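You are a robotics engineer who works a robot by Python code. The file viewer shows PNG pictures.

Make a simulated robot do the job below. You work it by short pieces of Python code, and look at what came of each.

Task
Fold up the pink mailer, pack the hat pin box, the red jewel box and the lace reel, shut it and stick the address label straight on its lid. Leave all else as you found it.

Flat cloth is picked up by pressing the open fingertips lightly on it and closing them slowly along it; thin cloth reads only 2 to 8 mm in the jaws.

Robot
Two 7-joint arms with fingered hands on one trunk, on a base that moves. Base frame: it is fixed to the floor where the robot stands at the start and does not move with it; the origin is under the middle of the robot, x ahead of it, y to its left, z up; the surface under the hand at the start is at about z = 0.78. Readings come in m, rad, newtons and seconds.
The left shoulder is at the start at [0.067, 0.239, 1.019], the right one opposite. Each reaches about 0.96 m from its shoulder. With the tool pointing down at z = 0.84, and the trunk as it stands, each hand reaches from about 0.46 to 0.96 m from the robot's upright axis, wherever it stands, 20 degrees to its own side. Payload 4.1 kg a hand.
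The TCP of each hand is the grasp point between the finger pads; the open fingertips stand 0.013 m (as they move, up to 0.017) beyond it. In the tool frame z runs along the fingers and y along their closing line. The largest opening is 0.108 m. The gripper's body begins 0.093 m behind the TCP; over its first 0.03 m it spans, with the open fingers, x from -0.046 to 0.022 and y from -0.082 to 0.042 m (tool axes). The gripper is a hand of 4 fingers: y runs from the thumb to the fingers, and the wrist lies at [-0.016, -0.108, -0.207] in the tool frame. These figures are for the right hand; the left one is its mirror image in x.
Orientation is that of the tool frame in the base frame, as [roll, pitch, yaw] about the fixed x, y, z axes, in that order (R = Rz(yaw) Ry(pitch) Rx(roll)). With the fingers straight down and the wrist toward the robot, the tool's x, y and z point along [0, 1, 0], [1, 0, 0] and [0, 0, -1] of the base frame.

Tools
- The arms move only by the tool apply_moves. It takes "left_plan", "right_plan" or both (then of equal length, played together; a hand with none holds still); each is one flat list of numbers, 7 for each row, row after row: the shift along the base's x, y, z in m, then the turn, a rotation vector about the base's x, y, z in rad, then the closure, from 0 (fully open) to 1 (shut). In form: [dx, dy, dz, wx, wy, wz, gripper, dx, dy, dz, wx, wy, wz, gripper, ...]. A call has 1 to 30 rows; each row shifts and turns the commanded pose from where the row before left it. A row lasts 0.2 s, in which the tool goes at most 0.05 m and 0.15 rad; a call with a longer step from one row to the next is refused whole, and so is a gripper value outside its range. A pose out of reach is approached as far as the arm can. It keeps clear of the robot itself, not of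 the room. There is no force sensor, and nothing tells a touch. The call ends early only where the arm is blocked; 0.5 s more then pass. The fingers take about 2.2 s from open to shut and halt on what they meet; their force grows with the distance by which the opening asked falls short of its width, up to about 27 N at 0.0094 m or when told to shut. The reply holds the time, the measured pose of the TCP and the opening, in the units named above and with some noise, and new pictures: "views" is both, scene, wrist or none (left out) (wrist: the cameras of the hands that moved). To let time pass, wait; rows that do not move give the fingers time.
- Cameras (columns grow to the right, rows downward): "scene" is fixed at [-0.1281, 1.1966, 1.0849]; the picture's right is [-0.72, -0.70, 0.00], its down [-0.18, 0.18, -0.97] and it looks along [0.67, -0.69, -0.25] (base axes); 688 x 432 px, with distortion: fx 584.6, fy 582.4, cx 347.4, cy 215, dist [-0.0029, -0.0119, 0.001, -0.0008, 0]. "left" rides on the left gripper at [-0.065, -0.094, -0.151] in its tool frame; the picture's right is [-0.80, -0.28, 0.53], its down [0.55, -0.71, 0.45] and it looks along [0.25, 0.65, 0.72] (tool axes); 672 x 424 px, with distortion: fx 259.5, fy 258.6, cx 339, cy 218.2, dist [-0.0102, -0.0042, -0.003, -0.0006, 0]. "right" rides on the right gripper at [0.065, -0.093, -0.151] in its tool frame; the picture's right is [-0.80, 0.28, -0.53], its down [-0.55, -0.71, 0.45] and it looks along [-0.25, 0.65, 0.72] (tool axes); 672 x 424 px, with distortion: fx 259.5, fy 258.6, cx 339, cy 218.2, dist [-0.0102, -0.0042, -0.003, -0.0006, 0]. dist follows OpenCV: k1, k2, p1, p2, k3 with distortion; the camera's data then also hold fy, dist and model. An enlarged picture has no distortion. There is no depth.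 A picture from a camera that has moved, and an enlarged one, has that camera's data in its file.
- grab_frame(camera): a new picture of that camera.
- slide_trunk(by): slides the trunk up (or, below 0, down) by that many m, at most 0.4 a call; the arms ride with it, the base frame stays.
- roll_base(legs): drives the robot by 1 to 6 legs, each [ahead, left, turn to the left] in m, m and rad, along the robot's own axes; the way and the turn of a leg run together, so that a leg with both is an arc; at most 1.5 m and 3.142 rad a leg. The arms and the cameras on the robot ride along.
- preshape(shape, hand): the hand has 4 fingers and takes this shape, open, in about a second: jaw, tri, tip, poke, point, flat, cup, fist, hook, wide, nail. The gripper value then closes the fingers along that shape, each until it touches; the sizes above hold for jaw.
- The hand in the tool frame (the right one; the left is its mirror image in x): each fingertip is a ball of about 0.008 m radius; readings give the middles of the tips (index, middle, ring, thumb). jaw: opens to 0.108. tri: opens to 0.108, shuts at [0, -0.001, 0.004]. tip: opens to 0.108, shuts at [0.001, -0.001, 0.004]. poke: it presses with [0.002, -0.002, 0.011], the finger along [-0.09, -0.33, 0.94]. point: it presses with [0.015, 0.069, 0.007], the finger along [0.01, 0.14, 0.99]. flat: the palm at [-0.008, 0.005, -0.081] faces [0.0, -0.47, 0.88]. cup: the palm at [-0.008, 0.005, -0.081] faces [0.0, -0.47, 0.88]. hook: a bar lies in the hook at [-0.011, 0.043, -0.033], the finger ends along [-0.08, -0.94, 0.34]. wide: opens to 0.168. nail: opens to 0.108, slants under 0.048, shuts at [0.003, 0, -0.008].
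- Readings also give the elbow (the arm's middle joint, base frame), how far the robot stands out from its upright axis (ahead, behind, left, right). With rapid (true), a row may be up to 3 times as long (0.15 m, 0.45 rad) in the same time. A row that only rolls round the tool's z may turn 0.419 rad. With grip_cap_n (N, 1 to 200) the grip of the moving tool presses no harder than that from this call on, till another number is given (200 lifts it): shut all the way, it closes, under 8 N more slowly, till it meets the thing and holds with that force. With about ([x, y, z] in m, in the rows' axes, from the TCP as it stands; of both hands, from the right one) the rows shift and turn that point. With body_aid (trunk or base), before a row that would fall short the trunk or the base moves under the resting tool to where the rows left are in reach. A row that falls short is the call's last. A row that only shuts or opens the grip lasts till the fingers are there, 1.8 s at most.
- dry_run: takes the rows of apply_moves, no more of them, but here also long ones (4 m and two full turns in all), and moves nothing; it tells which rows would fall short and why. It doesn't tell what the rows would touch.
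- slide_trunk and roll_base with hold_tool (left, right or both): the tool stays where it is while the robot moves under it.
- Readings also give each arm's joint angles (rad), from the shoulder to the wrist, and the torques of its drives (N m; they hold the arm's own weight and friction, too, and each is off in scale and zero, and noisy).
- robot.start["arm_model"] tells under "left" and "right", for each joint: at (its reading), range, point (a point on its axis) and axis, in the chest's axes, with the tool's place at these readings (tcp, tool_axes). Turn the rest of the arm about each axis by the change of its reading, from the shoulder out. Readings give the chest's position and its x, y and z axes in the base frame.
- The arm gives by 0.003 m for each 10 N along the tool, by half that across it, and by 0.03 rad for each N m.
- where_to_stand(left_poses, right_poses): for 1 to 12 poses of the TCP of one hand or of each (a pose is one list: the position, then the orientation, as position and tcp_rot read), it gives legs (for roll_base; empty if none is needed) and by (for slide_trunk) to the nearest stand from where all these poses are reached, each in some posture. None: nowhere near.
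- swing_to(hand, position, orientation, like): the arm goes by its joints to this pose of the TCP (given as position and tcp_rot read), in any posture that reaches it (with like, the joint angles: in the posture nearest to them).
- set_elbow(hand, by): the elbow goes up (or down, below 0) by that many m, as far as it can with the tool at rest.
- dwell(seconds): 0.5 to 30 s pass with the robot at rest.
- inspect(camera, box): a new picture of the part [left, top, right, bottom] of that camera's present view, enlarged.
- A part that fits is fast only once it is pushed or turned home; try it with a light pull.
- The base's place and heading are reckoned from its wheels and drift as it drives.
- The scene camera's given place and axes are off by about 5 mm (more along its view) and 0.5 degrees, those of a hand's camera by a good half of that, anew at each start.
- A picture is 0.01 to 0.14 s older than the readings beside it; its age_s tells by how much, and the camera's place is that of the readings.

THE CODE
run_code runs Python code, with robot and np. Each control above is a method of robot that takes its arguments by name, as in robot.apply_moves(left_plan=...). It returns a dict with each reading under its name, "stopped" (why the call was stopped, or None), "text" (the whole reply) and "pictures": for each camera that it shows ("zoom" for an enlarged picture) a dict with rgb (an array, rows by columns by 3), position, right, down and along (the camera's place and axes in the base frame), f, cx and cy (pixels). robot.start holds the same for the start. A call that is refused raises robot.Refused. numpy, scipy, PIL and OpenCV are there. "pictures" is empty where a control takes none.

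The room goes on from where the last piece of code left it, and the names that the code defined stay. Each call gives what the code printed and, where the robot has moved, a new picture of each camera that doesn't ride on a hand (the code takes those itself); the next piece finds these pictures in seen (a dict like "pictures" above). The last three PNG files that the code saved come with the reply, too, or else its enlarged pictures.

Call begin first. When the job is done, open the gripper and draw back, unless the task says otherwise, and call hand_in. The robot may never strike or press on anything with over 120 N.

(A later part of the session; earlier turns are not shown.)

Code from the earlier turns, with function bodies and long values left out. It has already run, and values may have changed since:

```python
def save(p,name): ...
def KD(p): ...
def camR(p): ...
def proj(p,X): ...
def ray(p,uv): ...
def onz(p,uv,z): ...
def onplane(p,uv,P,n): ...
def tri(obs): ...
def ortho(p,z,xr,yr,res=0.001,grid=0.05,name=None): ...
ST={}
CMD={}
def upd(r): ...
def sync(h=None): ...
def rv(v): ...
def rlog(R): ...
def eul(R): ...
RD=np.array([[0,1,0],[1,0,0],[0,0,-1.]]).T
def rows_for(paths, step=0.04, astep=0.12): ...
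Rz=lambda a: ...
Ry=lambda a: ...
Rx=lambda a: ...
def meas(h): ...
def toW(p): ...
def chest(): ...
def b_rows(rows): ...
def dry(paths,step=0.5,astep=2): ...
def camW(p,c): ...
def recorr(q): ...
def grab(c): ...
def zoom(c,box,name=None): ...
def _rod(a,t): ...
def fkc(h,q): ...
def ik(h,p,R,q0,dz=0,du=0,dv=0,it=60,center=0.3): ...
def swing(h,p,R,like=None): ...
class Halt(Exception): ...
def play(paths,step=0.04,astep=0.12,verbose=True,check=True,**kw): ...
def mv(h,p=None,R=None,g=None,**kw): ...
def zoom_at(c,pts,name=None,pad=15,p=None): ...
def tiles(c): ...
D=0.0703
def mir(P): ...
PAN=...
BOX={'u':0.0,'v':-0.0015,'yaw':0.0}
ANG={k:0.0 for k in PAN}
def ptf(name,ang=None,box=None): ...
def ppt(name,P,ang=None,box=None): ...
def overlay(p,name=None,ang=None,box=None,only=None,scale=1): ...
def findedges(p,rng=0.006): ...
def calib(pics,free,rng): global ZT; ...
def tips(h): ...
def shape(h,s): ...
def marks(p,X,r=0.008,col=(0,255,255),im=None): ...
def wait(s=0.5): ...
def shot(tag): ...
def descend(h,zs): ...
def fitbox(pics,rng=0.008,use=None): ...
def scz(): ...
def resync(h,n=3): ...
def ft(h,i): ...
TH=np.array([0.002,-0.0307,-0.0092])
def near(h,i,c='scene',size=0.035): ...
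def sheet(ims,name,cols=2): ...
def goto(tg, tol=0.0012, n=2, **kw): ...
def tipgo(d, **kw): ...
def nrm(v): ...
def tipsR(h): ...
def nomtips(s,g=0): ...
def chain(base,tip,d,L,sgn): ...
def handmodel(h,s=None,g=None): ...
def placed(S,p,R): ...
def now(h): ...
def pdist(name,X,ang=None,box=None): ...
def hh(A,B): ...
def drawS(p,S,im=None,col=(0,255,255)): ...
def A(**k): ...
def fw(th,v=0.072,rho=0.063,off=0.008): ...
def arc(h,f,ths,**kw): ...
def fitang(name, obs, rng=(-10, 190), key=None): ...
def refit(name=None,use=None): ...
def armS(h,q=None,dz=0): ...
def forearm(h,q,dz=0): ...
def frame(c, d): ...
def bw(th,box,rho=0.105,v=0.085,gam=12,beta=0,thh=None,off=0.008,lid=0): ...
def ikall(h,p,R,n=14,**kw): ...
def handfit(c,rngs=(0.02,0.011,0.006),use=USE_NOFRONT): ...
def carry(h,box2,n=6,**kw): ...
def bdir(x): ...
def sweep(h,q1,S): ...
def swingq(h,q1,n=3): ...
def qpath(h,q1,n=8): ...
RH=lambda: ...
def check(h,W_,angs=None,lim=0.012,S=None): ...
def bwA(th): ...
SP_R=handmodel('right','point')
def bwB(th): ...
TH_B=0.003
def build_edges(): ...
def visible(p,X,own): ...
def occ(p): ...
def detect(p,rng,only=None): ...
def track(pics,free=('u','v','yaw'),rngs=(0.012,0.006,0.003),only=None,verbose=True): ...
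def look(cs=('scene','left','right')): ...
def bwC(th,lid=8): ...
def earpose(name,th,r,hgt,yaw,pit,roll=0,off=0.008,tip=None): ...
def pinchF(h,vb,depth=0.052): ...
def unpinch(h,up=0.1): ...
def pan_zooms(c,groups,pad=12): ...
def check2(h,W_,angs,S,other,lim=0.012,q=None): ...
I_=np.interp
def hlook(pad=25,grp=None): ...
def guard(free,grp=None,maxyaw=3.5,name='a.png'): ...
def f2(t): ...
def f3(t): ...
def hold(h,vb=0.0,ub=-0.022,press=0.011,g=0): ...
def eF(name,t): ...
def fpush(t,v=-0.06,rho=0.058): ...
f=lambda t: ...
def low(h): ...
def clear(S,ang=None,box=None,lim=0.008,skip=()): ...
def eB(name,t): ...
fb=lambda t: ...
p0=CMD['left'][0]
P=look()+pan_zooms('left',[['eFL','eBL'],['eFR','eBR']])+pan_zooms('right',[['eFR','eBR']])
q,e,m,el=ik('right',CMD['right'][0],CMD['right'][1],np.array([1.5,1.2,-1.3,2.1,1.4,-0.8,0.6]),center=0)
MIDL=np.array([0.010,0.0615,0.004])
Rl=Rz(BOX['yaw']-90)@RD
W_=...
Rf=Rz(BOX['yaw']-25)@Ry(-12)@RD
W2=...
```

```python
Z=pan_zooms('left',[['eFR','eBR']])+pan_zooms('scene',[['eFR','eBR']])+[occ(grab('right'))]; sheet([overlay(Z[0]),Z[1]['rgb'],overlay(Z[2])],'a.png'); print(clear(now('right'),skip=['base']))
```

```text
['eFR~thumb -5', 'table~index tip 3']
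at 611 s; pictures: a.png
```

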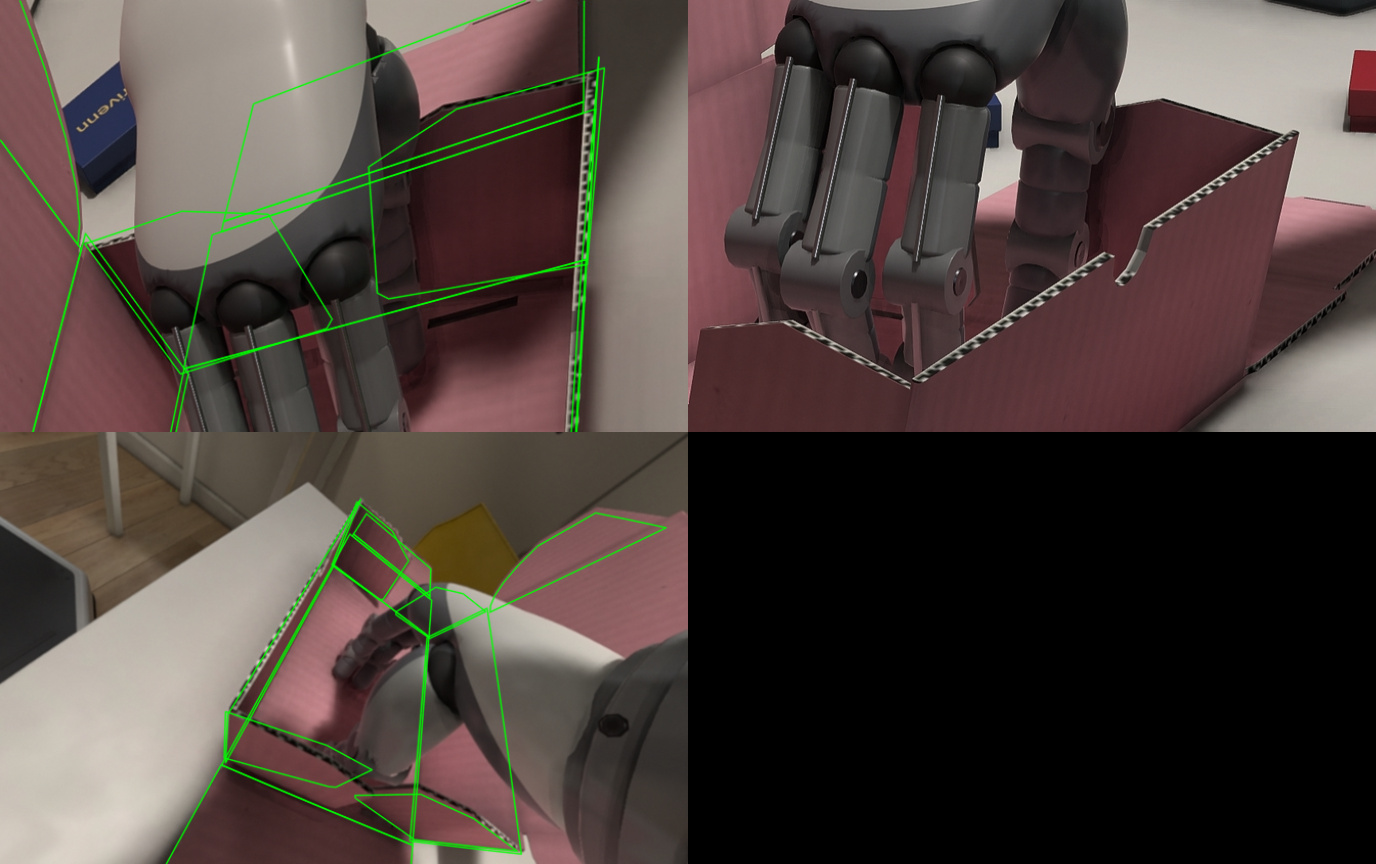

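```python
ANG.update(F=81,eFR=86)
play({'left':W_[:1]},verbose=False); goto({'left':W_[0][:2]}); play({'left':W_[1:3]},step=0.015); 
play({'left':[(W_[3][0]+bdir([0,-0.002,0]),Rl,None)]},step=0.005); wait(2); play({'left':W_[4:]},step=0.015)
RING=np.array([0.0272,0.0617,0.0])
W2=[(ppt('base',[P])[0]-Rl@RING,Rl,None) for P in [(-0.105,0.07,0.13),(-0.105,0.07,0.052),(-0.080,0.07,0.052),(-0.10,0.07,0.052),(-0.105,0.07,0.13)]]
check('left',W2,[A(F=t) for t in (81,81,92,88,88)])
play({'left':W2[:2]},step=0.03,verbose=False); play({'left':W2[2:3]},step=0.005); wait(3); play({'left':W2[3:]},step=0.02)
mv('left',[-0.04,0.30,0.96],Rz(-60)@RD)
ANG.update(F=88,eFL=95,eBL=95); P=look()+pan_zooms('left',[['eFL','eBL']]); track(P,('u','v','yaw','F','B','eFL','eBL')); sheet([overlay(p) for p in P],'a.png')
```

```text
left at [-0.0097  0.1682  0.9179] err [0.8 0.  0.4]
left at [-0.0115  0.1896  0.8291] err mm [ 0.5  0.5 -0.4] rot [ 0.002  0.    -0.   ] w 0.1031
left at [-0.0139  0.206   0.8308] err mm [-0.4 -2.   1.3] rot [ 0.002  0.    -0.   ] w 0.1031
left at [-0.0121  0.1741  0.9189] err mm [-1.2  0.   1.4] rot [ 0.002  0.    -0.   ] w 0.1026
0 [-0.1348  0.165   0.9135] e0.000 m0.59 [] ring tip~palm 96
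1 [-0.1348  0.165   0.8355] e0.000 m0.64 ['F~ring 12'] ring~index 83
2 [-0.1099  0.1669  0.8355] e0.000 m0.70 ['F~ring tip 1', 'F~ring 0'] ring~index 66
3 [-0.1298  0.1654  0.8355] e0.000 m0.66 [] ring~index 80
4 [-0.1348  0.165   0.9135] e0.000 m0.59 [] ring tip~palm 96
left at [-0.1098  0.1646  0.8356] err mm [ 0.  -2.3  0.1] rot [-0.002  0.002 -0.008] w 0.1026
left at [-0.1342  0.1629  0.9153] err mm [ 0.6 -2.1  1.8] rot [-0.002  0.002 -0.006] w 0.1026
left at [-0.0401  0.3004  0.9623] err mm [-0.1  0.4  2.3] rot [-0.012  0.007 -0.006] w 0.1026
n 423 med 0.69 {'u': 0.0064, 'v': 0.0479, 'yaw': 4.4, 'F': 88.8, 'B': 84.5, 'eFL': 95.5, 'eBL': 96.6} {'tuck': 63, 'IR': 33, 'SR': 34, 'F': 37, 'eBR': 6, 'eFL': 20, 'eFR': 14, 'flL': 36, 'IL': 47, 'flR': 44, 'SL': 69, 'eBL': 13}
at 632 s; pictures: scene, a.png
```

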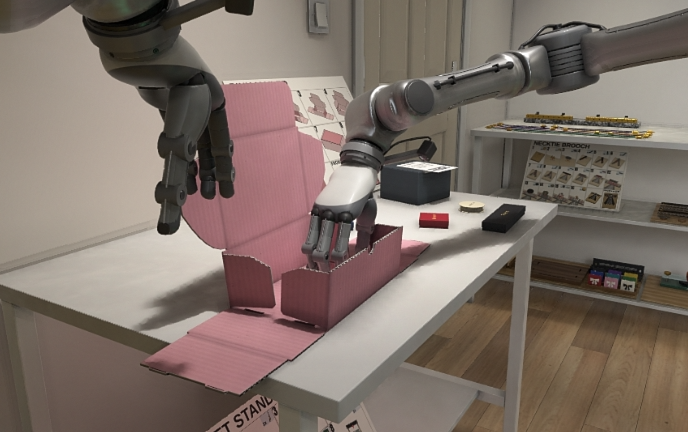

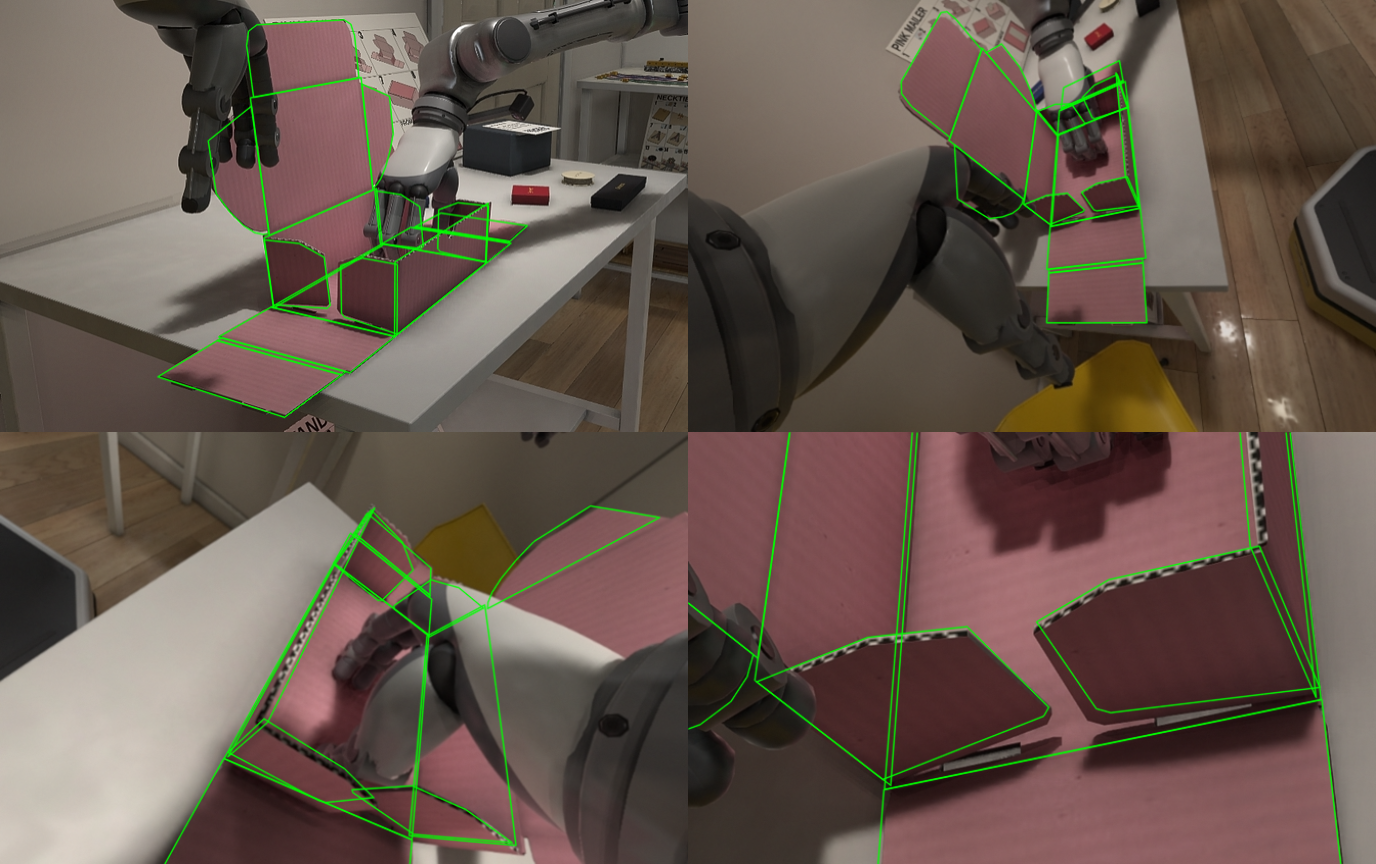

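```python
shape('left','nail'); mv('left',g=0.58,verbose=False); wait(); THL=ft('left',3); print(THL)
def wingA(s,t):
    n='L' if s>0 else 'R'; th=min(t,90); b=I_(t,[0,20,45,90,120],[0,9,13,18,33])
    return {'S'+n:th,'sp'+n:b,'I'+n:b}
def wing1(s,t,r=0.057,tip=None):
    n='L' if s>0 else 'R'; P=ppt('I'+n,[(0.0,s*(0.187+r),-TH_B-0.008)],A(**wingA(s,t)))[0]
    R=Rz(BOX['yaw']-s*82)@Ry(I_(t,[0,30,90,120],[-32,-28,-22,-20]))@RD; return P-R@(TH*[s,1,1]),R
f=lambda t: wing1(1,t)
ths=[-3,0,10,25,45,65,90,105,120]; check('left',[f(t) for t in ths],[A(**wingA(1,max(t,0))) for t in ths])
p,R=f(-3); W_=[(p+bdir([0,0.035,0.08]),R,None),(p+bdir([0,0.035,0]),R,None),(p,R,None)]; check('left',W_)
```

```text
[ 0.0015 -0.0304 -0.0088]
0 [-0.0075  0.2599  0.7738] e0.000 m1.07 ['SL~index tip 9', 'spL~index tip 6', 'IL~index tip 5', 'IL~middle 10', 'IL~thumb tip 7', 'IL~thumb 4', 'table~index tip 9'] index~ring 160
1 [-0.0076  0.2605  0.781 ] e0.000 m1.08 ['IL~thumb tip -0', 'IL~thumb 1'] index~ring 160
2 [-0.0074  0.259   0.8137] e0.000 m1.11 ['IL~thumb tip -0', 'IL~thumb 4'] index~ring 158
3 [-0.0061  0.2424  0.8566] e0.000 m1.09 ['IL~thumb tip -0', 'IL~thumb 6'] index~ring 149
4 [-0.0033  0.2061  0.8957] e0.000 m1.01 ['IL~middle 11', 'IL~thumb tip -1', 'IL~thumb 7'] index~ring 128
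5 [0.0003 0.1594 0.917 ] e0.000 m0.95 ['IL~middle 12', 'IL~thumb tip -1', 'IL~thumb 7'] index~palm 92
6 [0.0052 0.0954 0.9164] e0.000 m0.93 ['IL~thumb tip -1', 'IL~thumb 5'] index tip~palm 41
7 [0.0062 0.0821 0.9071] e0.000 m0.91 ['IL~thumb tip -1', 'IL~thumb 4'] index tip~palm 25
8 [0.007  0.0716 0.8947] e0.000 m0.89 ['IL~thumb tip -1', 'IL~thumb 2'] index tip~palm 9
0 [-0.0102  0.2948  0.8538] e0.000 m1.03 [] index~ring 201
1 [-0.0102  0.2948  0.7738] e0.000 m0.99 ['IL~index tip 5', 'IL~middle 11'] index~ring 195
2 [-0.0075  0.2599  0.7738] e0.000 m1.07 ['SL~index tip 9', 'spL~index tip 6', 'IL~index tip 5', 'IL~middle 10', 'IL~thumb tip 7', 'IL~thumb 4', 'table~index tip 9'] index~ring 160
at 635 s; pictures: scene
```

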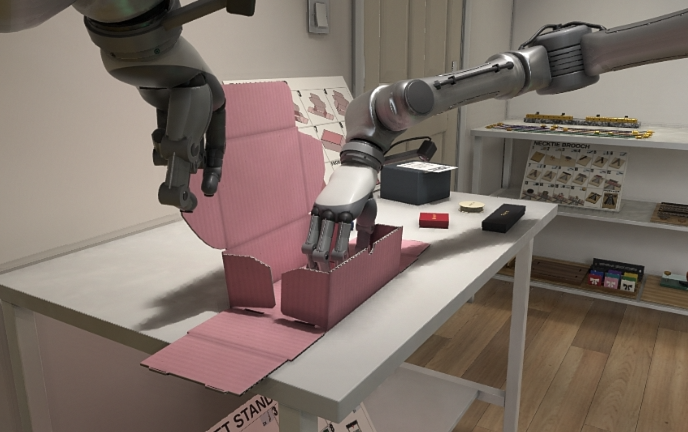

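```python
def wing1(s,t,r=0.059,tip=None):
    n='L' if s>0 else 'R'; P=ppt('I'+n,[(0.0,s*(0.187+r),-TH_B-0.008)],A(**wingA(s,t)))[0]
    R=Rz(BOX['yaw']-s*82)@Ry(I_(t,[0,30,70,120],[-36,-30,-26,-32]))@RD; return P-R@(TH*[s,1,1]),R
p,R=f(-3); W_=[(p+bdir([0,0.035,0.08]),R,None),(p+bdir([0,0.035,0]),R,None),(p,R,None)]
check('left',W_[1:]+[f(120)],[ANG,ANG,A(**wingA(1,120))])
play({'left':W_[:1]},verbose=False); goto({'left':W_[1][:2]},step=0.025); play({'left':W_[2:]},step=0.01); low('left')
a=grab('left')
arc('left',f,[0,5,10,17,25,35,45,55,65],step=0.012); ANG.update(wingA(1,65)); P=hlook(grp=['SL','IL']); track(P,('SL','spL','IL')); sheet([overlay(p) for p in P],'a.png')
```

```text
0 [-0.0105  0.2974  0.7758] e0.000 m0.93 ['IL~index tip 9'] index~ring 200
1 [-0.0078  0.2625  0.7758] e0.000 m1.02 ['spL~index tip 11', 'IL~index tip 9', 'IL~middle 10', 'IL~thumb tip 7', 'IL~thumb 7'] index~ring 165
2 [0.0069 0.0708 0.9022] e0.000 m0.93 ['IL~thumb tip -1', 'IL~thumb 1'] index tip~palm 20
left at [-0.0104  0.2978  0.7764] err [0.1 0.4 0.6]
left at [-0.0069  0.2624  0.776 ] err mm [ 0.9 -0.1  0.2] rot [-0.005  0.003 -0.001] w 0.0463
left elbow [-0.333   0.5255  1.0394] lowest arm part over table 9.000 [0.836, 1.084, -1.454, 1.225, 0.047, 0.974, 0.953]
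left at [-0.0004  0.1593  0.9218] err mm [-0.6 -0.   1.7] rot [-0.003 -0.001 -0.003] w 0.0472
n 201 med 0.86 {'SL': 78.9, 'spL': -3.1, 'IL': 2.1} {'IR': 1, 'SR': 21, 'eFR': 13, 'flL': 51, 'IL': 56, 'flR': 15, 'SL': 30, 'eFL': 1, 'F': 6, 'eBR': 4}
at 645 s; pictures: scene, a.png
```

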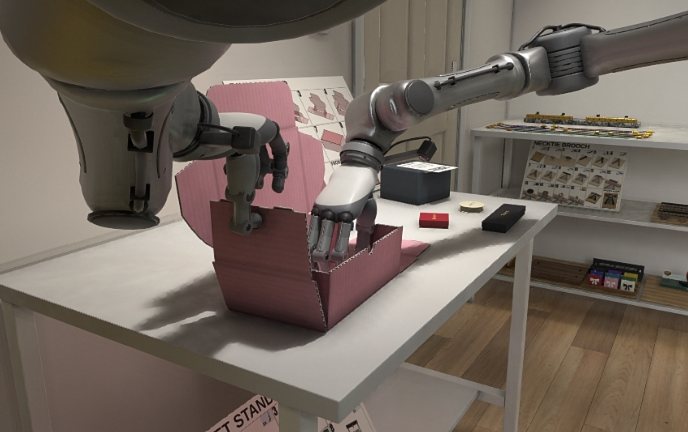

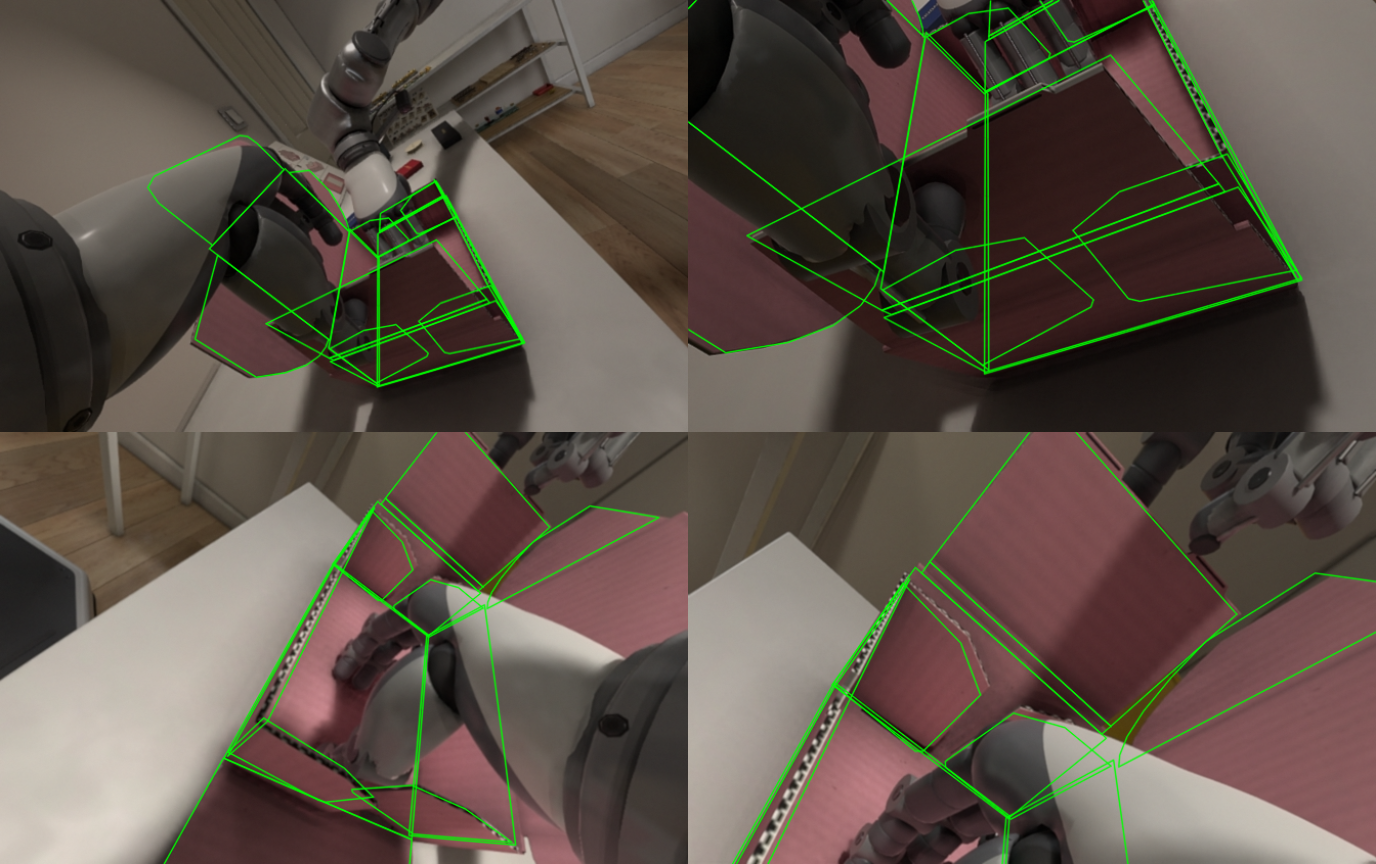

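```python
def wing2(s,SL,b,r=0.058,pit=-30):
    n='L' if s>0 else 'R'; P=ppt('I'+n,[(0.0,s*(0.187+r),-TH_B-0.008)],A(**{'S'+n:SL,'sp'+n:b,'I'+n:b}))[0]
    R=Rz(BOX['yaw']-s*82)@Ry(pit)@RD; return P-R@(TH*[s,1,1]),R
play({'left':[(*wing2(1,a,b,pit=-28),None) for a,b in [(82,3),(88,4),(90,8),(90,13),(90,18)]]},step=0.008)
ANG.update(SL=89,spL=17,IL=17); P=hlook(grp=['SL','IL'])+pan_zooms('scene',[['SL','IL','F']]); track(P,('u','v','yaw','SL','spL','IL')); sheet([overlay(p) for p in P]+[P[-1]['rgb']],'a.png'); print(ST['left_joint torques'])
```

```text
left at [0.0043 0.0963 0.9213] err mm [-0.8  1.   0.8] rot [-0.004  0.    -0.004] w 0.0469
n 238 med 0.67 {'u': 0.0067, 'v': 0.048, 'yaw': 4.8, 'SL': 91.1, 'spL': 45.2, 'IL': -15.3} {'IR': 22, 'SR': 43, 'eFR': 12, 'flL': 15, 'IL': 53, 'SL': 34, 'eBL': 1, 'F': 43, 'eBR': 5, 'flR': 1, 'eFL': 3}
[20.04, 4.56, 9.05, 0.97, 0.58, 0.31, -0.11]
at 647 s; pictures: scene, a.png
```

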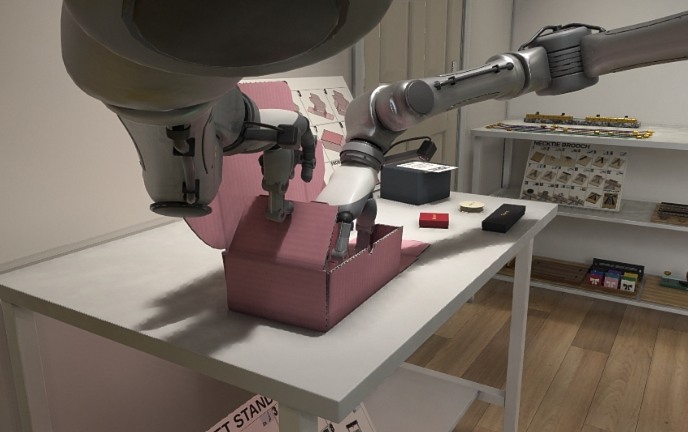

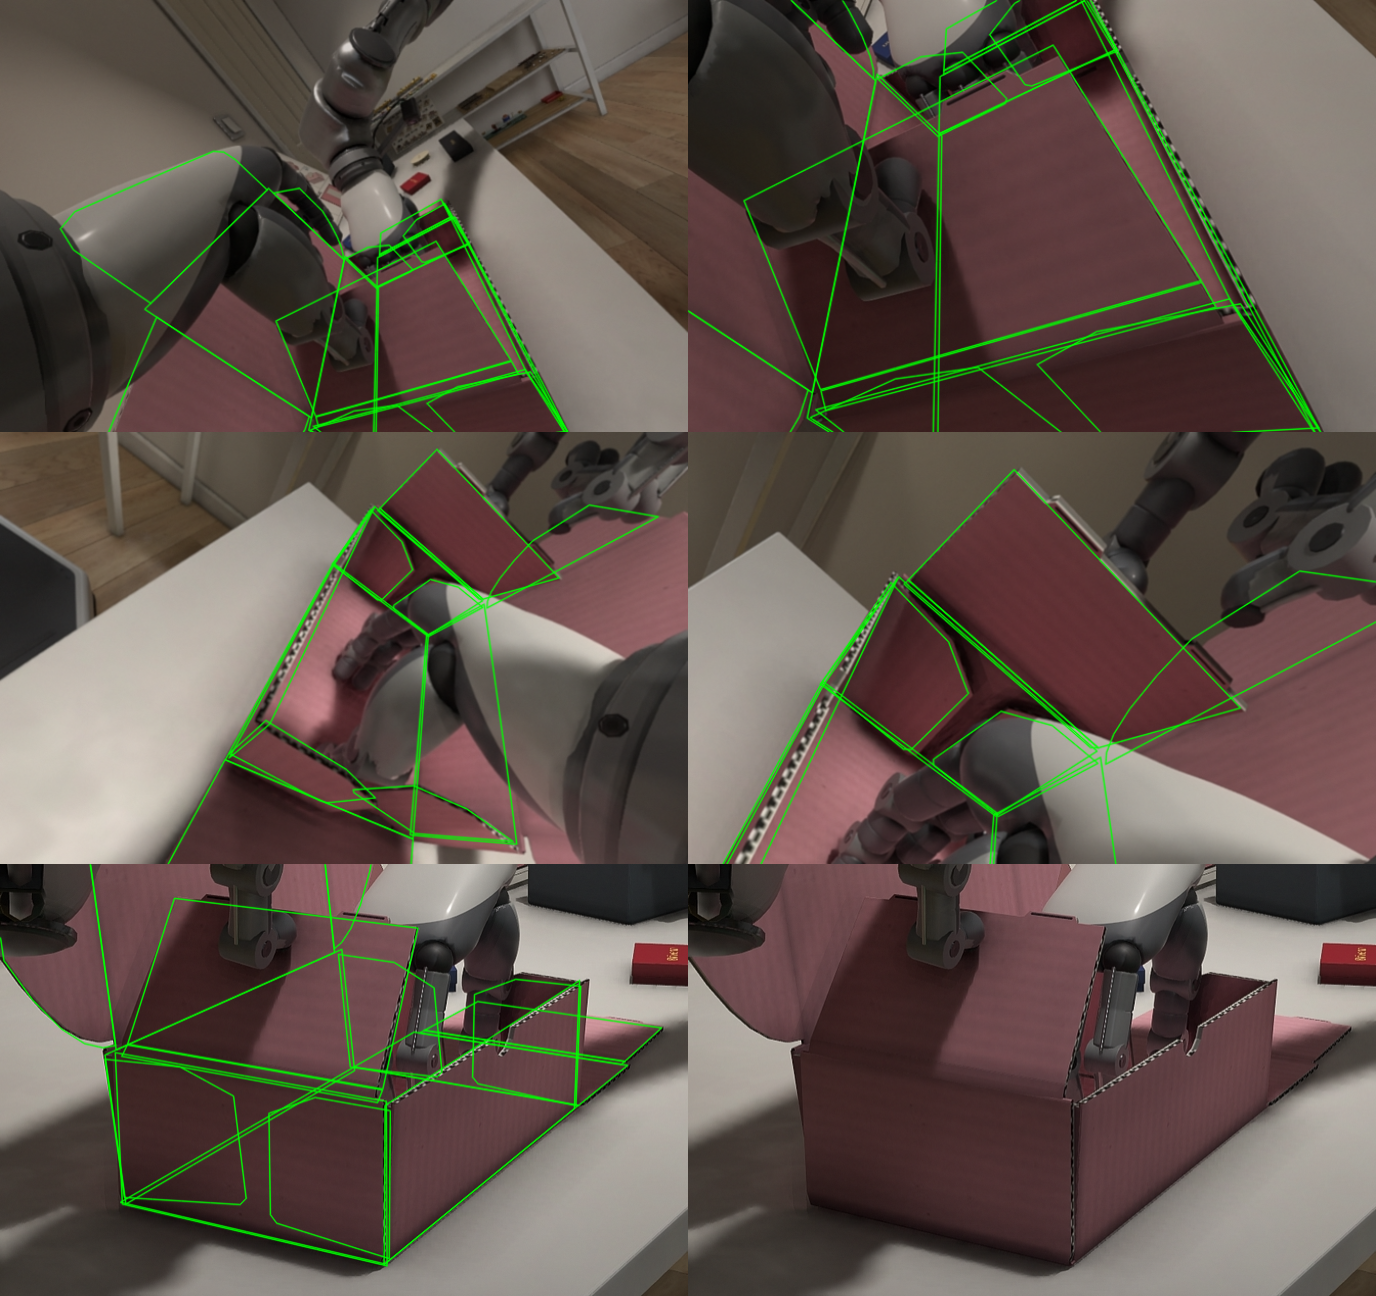

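```python
ANG.update(SL=90,spL=17,IL=17)
W_=[wing2(1,90,b,r=r,pit=pit) for b,r,pit in [(24,0.056,-30),(30,0.054,-30),(36,0.052,-28),(42,0.050,-25)]]
check('left',W_,[A(spL=b,IL=b) for b in (24,30,36,42)],lim=0.008)
```

```text
0 [0.0059 0.0862 0.9134] e0.000 m0.91 ['IL~thumb tip 0', 'IL~thumb 4'] index tip~palm 37
1 [0.0065 0.0789 0.9038] e0.000 m0.91 ['IL~thumb tip -0', 'IL~thumb 2'] index tip~palm 25
2 [0.007  0.0737 0.8922] e0.000 m0.93 ['IL~thumb tip -0', 'IL~thumb 1'] index tip~palm 12
3 [0.0073 0.0707 0.8798] e0.000 m0.93 ['IL~thumb tip -1', 'IL~thumb -2'] index tip~palm 1
at 647 s; pictures: none, as the robot has not moved
```

```python
play({'left':[(*w,None) for w in W_[:2]]+[(*wing2(1,90,34,r=0.053,pit=-29),None)]},step=0.008); wait(2)
ANG.update(spL=33,IL=33); P=hlook(grp=['SL','IL'])[2:]+pan_zooms('scene',[['SL','IL','F']]); ims=[overlay(P[1]),overlay(P[2])]
play({'left':[(*wing2(1,a,b,r=0.055,pit=-30),None) for a,b in [(90,26),(86,20),(76,17),(66,14),(56,11),(46,8),(38,6)]]},step=0.012); wait(1)
ANG.update(SL=55,spL=14,IL=14); P=hlook(grp=['SL','IL'])+pan_zooms('scene',[['SL','IL','F']]); track(P,('SL','IL'),rngs=(0.02,0.01,0.005)); sheet(ims+[overlay(p) for p in P[1:]],'a.png')
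```

```text
left at [0.0058 0.0741 0.8982] err mm [-1.  -0.8  1.7] rot [-0.006 -0.001 -0.007] w 0.0443
left at [-0.007   0.2286  0.8767] err mm [-0.9 -0.   1.6] rot [-0.006  0.003 -0.005] w 0.0464
n 278 med 1.41 {'SL': 69.0, 'IL': -30.1} {'tuck': 34, 'SR': 31, 'eBR': 9, 'IL': 60, 'flR': 46, 'SL': 43, 'F': 14, 'eFR': 7, 'flL': 32}
at 656 s; pictures: scene, a.png
```

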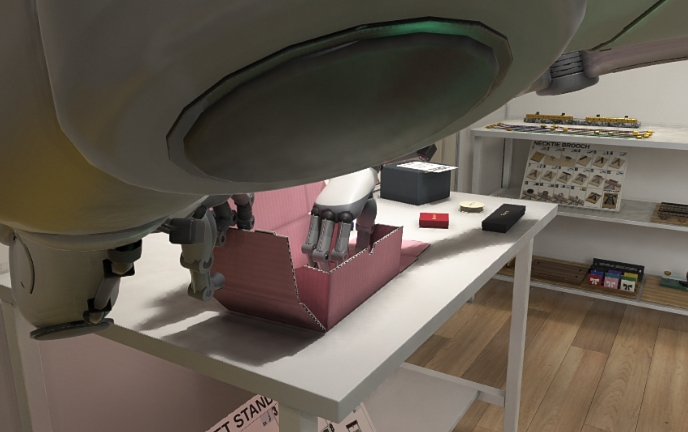

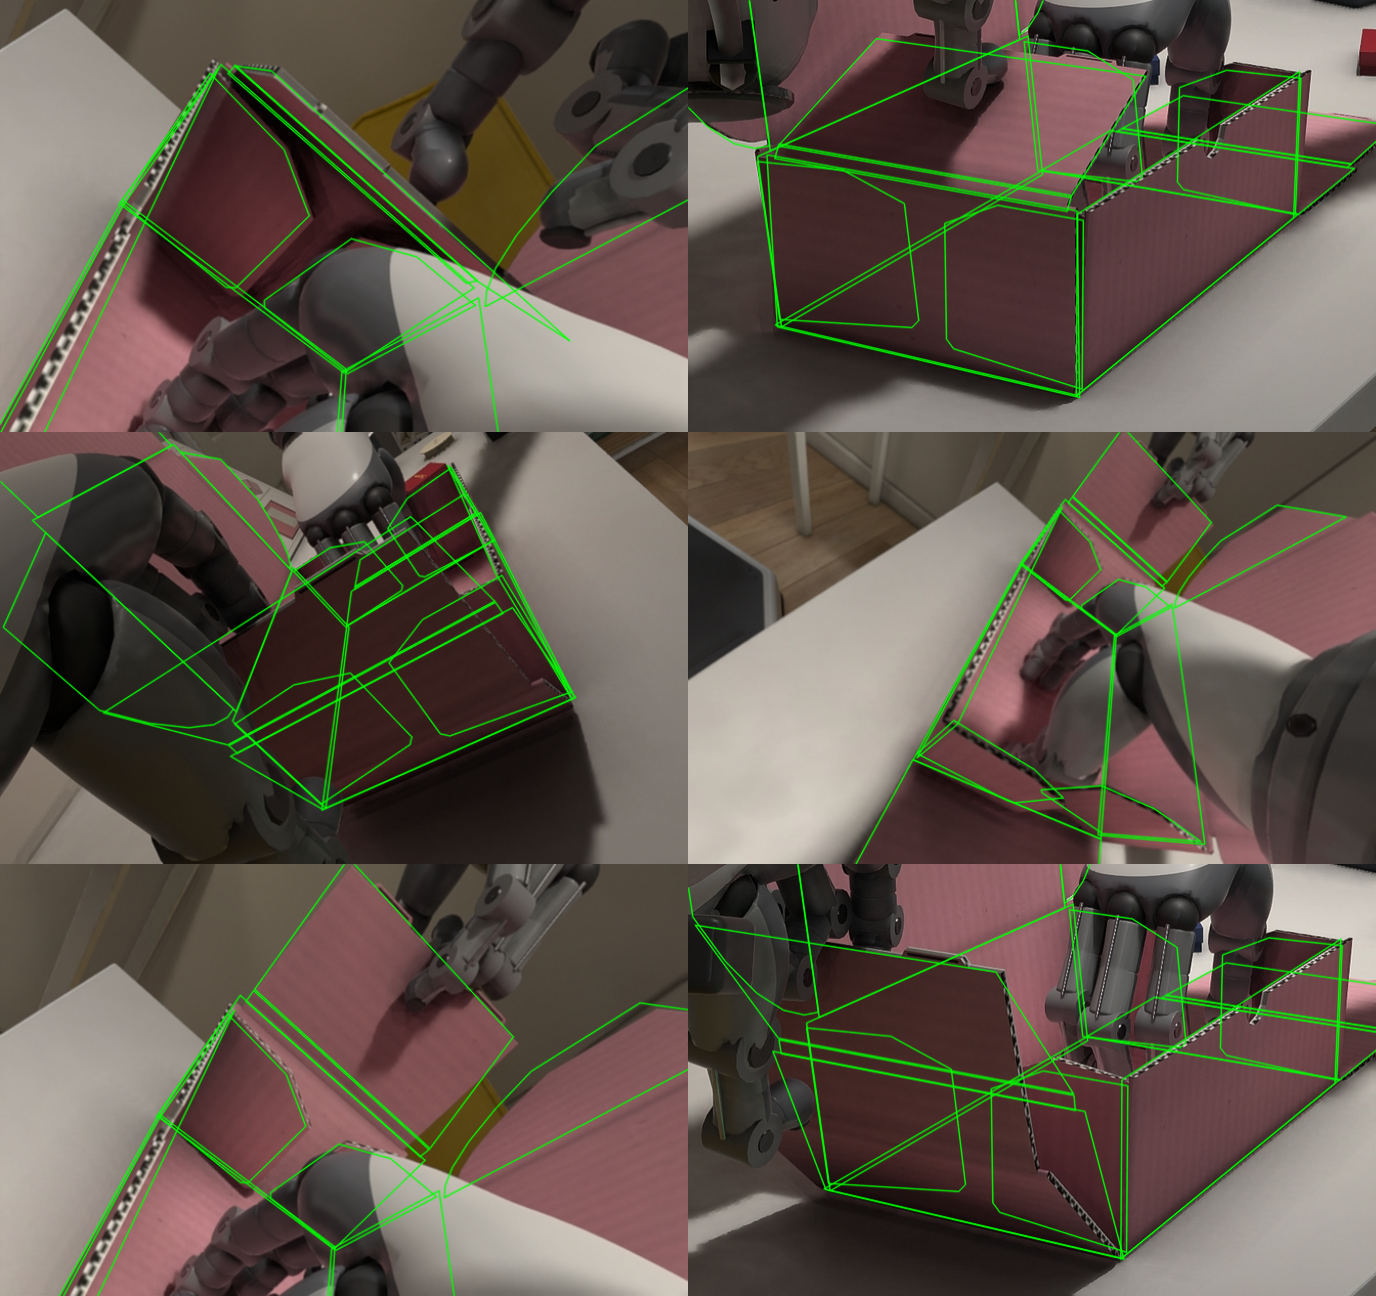

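```python
play({'left':[(*wing2(1,52,12,r=0.058,pit=-30),None)]},step=0.012); p=CMD['left'][0]
play({'left':[(p+[0,0,0.05],None,None),(p+bdir([0,0.06,0.08]),None,None)]},step=0.015)
ANG.update(SL=52,spL=17,IL=17); P=hlook(grp=['SL','IL'])+pan_zooms('scene',[['SL','IL','F']]); track(P,('SL','IL'),rngs=(0.01,0.005),only=['SL','IL']); sheet([overlay(p) for p in P[1:]],'a.png')
```

```text
left at [-0.0046  0.1946  0.9069] err mm [-1.3 -0.4 -0.2] rot [-0.001  0.004 -0.005] w 0.0464
left at [-0.0091  0.2551  0.9866] err mm [-0.7  0.4 -0.5] rot [-0.005 -0.001 -0.003] w 0.0464
n 150 med 1.17 {'SL': 60.1, 'IL': 2.8} {'IL': 94, 'SL': 54}
at 659 s; pictures: scene, a.png
```

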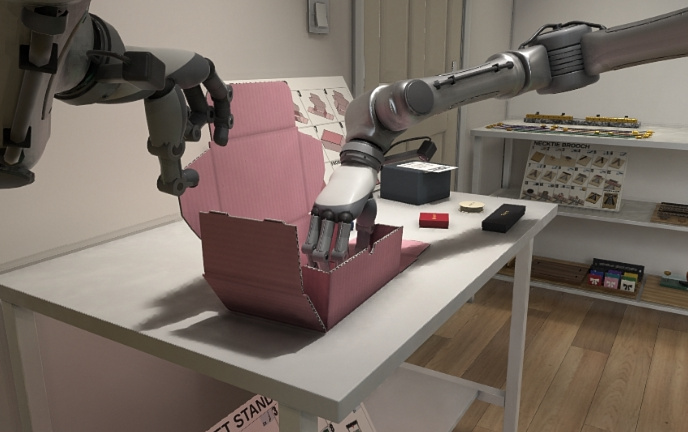

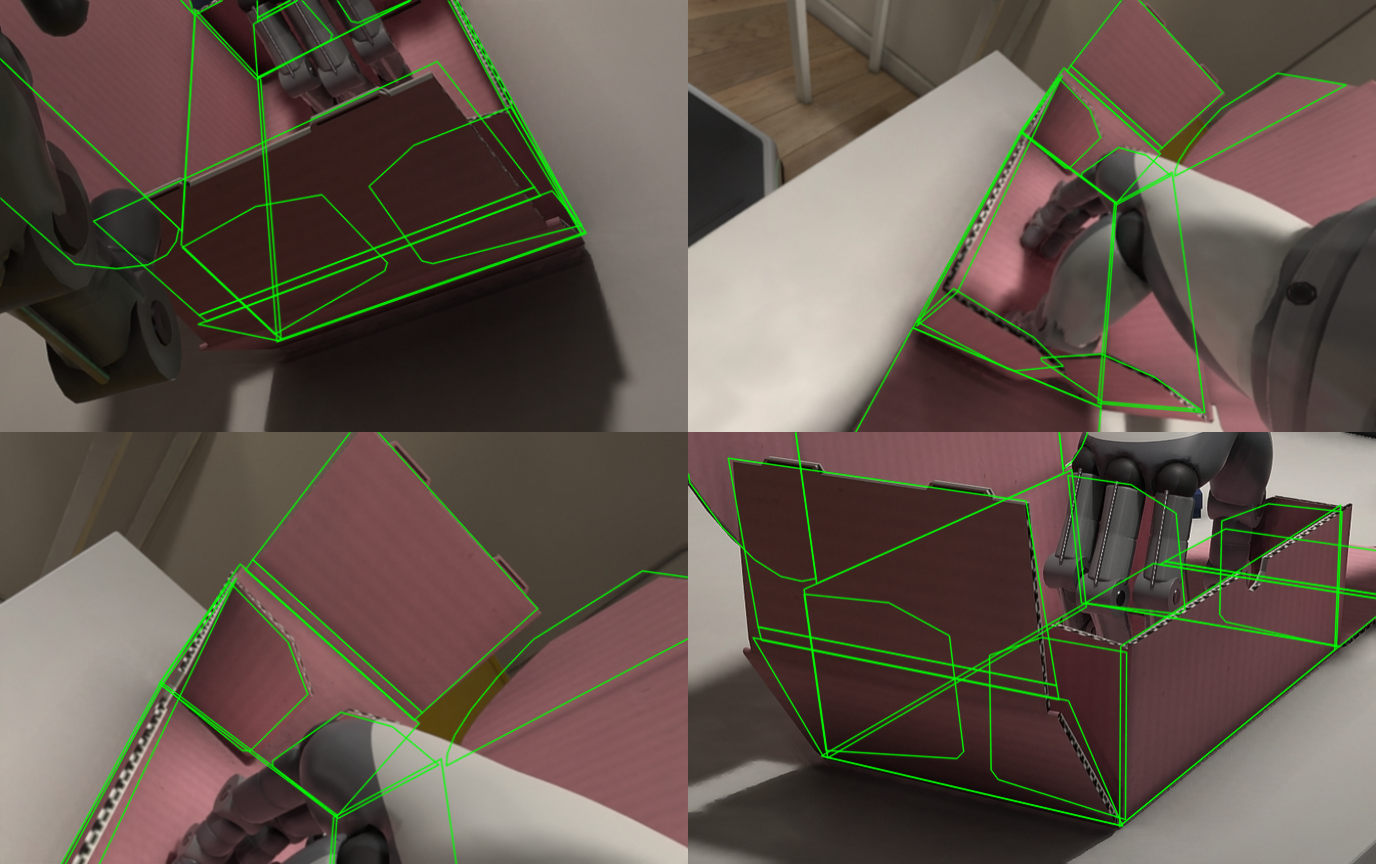

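```python
import inspect
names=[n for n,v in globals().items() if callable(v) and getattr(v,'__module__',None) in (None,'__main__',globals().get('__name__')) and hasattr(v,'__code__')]
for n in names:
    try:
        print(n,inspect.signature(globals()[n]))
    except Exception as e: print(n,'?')
print(BOX,ANG)
print(PAN)
```

```text
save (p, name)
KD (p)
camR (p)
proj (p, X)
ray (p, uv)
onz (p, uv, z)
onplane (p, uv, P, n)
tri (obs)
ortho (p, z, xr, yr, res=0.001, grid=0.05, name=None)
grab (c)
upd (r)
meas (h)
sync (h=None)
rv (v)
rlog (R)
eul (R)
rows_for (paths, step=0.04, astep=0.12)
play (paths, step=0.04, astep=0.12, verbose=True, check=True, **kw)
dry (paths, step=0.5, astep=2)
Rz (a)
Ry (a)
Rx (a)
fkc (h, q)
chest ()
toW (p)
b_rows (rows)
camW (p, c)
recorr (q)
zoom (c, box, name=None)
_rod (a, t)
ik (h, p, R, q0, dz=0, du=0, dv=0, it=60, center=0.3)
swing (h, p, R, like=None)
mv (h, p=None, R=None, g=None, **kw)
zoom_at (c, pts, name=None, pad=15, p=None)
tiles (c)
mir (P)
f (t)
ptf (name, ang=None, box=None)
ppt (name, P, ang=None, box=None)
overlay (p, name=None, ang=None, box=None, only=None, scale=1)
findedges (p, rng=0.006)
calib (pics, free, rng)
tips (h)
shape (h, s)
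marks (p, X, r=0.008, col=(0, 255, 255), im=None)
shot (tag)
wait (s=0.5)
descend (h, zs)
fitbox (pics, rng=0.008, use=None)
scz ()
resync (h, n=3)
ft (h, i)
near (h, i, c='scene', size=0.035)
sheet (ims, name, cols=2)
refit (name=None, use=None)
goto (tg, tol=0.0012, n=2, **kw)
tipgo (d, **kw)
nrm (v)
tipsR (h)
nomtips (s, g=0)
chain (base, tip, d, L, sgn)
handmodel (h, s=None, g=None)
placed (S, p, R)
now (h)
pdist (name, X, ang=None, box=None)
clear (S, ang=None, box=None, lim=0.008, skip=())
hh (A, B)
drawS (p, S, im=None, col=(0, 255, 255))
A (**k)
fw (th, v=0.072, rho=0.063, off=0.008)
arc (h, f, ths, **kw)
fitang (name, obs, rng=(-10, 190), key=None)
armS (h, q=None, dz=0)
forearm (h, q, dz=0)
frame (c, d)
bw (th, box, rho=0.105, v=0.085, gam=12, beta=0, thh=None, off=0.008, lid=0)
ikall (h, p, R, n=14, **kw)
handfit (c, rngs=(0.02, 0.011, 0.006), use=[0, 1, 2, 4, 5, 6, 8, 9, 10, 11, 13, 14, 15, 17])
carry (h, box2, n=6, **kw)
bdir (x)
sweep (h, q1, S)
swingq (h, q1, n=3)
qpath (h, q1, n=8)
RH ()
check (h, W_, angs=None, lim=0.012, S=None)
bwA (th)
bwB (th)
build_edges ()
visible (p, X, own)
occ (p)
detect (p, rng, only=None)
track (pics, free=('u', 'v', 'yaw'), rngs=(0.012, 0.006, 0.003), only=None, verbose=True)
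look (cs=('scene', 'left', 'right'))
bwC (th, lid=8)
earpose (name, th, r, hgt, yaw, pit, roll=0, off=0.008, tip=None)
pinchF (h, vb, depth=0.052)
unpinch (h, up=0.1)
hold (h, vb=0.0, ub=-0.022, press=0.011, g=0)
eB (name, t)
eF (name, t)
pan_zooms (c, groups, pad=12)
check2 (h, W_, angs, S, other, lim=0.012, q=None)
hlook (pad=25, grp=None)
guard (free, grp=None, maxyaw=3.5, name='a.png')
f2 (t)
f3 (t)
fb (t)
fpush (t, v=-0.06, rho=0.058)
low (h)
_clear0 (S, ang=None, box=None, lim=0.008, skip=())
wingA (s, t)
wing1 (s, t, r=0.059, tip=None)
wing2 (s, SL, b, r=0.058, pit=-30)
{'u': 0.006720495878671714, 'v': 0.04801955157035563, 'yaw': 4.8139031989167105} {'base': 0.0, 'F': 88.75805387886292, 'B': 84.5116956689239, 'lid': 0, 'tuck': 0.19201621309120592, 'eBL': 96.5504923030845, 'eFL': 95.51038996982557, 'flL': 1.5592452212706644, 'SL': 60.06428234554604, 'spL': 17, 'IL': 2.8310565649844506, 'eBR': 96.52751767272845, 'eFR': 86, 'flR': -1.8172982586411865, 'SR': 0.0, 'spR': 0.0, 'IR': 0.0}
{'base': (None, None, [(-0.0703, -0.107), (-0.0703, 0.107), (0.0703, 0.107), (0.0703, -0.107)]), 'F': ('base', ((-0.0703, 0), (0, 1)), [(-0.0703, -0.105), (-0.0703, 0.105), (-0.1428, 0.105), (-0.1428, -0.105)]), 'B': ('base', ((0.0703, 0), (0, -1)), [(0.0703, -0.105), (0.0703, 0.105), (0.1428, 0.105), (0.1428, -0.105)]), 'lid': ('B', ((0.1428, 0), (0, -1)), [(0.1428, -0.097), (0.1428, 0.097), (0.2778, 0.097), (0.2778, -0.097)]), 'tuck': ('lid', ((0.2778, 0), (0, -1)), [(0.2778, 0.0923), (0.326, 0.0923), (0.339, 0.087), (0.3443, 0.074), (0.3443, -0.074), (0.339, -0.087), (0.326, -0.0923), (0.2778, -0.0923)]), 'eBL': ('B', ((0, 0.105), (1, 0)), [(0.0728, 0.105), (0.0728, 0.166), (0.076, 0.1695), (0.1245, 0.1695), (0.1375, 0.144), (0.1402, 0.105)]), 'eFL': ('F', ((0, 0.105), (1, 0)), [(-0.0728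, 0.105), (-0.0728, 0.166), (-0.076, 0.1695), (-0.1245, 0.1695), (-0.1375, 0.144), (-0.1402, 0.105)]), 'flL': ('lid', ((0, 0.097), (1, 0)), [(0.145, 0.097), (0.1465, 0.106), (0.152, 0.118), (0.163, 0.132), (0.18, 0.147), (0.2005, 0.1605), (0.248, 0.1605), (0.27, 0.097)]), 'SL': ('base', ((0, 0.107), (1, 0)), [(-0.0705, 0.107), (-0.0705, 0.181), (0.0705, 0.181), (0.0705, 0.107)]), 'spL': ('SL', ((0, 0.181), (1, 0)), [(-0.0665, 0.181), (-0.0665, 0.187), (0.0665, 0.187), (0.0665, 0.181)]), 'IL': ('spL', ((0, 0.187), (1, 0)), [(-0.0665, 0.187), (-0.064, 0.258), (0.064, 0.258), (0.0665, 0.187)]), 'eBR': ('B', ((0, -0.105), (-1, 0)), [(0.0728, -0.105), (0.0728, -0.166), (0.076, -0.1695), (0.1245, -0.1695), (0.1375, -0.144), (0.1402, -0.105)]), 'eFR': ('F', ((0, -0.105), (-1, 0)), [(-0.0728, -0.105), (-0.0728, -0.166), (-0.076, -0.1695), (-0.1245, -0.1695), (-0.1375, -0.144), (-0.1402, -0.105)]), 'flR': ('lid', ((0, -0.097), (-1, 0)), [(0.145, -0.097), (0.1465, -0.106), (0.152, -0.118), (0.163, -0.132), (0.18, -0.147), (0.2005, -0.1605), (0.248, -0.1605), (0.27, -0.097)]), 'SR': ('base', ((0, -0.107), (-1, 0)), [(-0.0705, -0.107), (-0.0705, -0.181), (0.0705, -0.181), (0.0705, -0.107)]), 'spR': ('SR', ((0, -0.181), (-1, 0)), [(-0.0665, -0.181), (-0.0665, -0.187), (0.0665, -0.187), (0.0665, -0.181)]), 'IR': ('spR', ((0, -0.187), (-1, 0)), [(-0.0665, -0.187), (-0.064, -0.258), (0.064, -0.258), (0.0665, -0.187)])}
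at 659 s; pictures: none, as the robot has not moved
```

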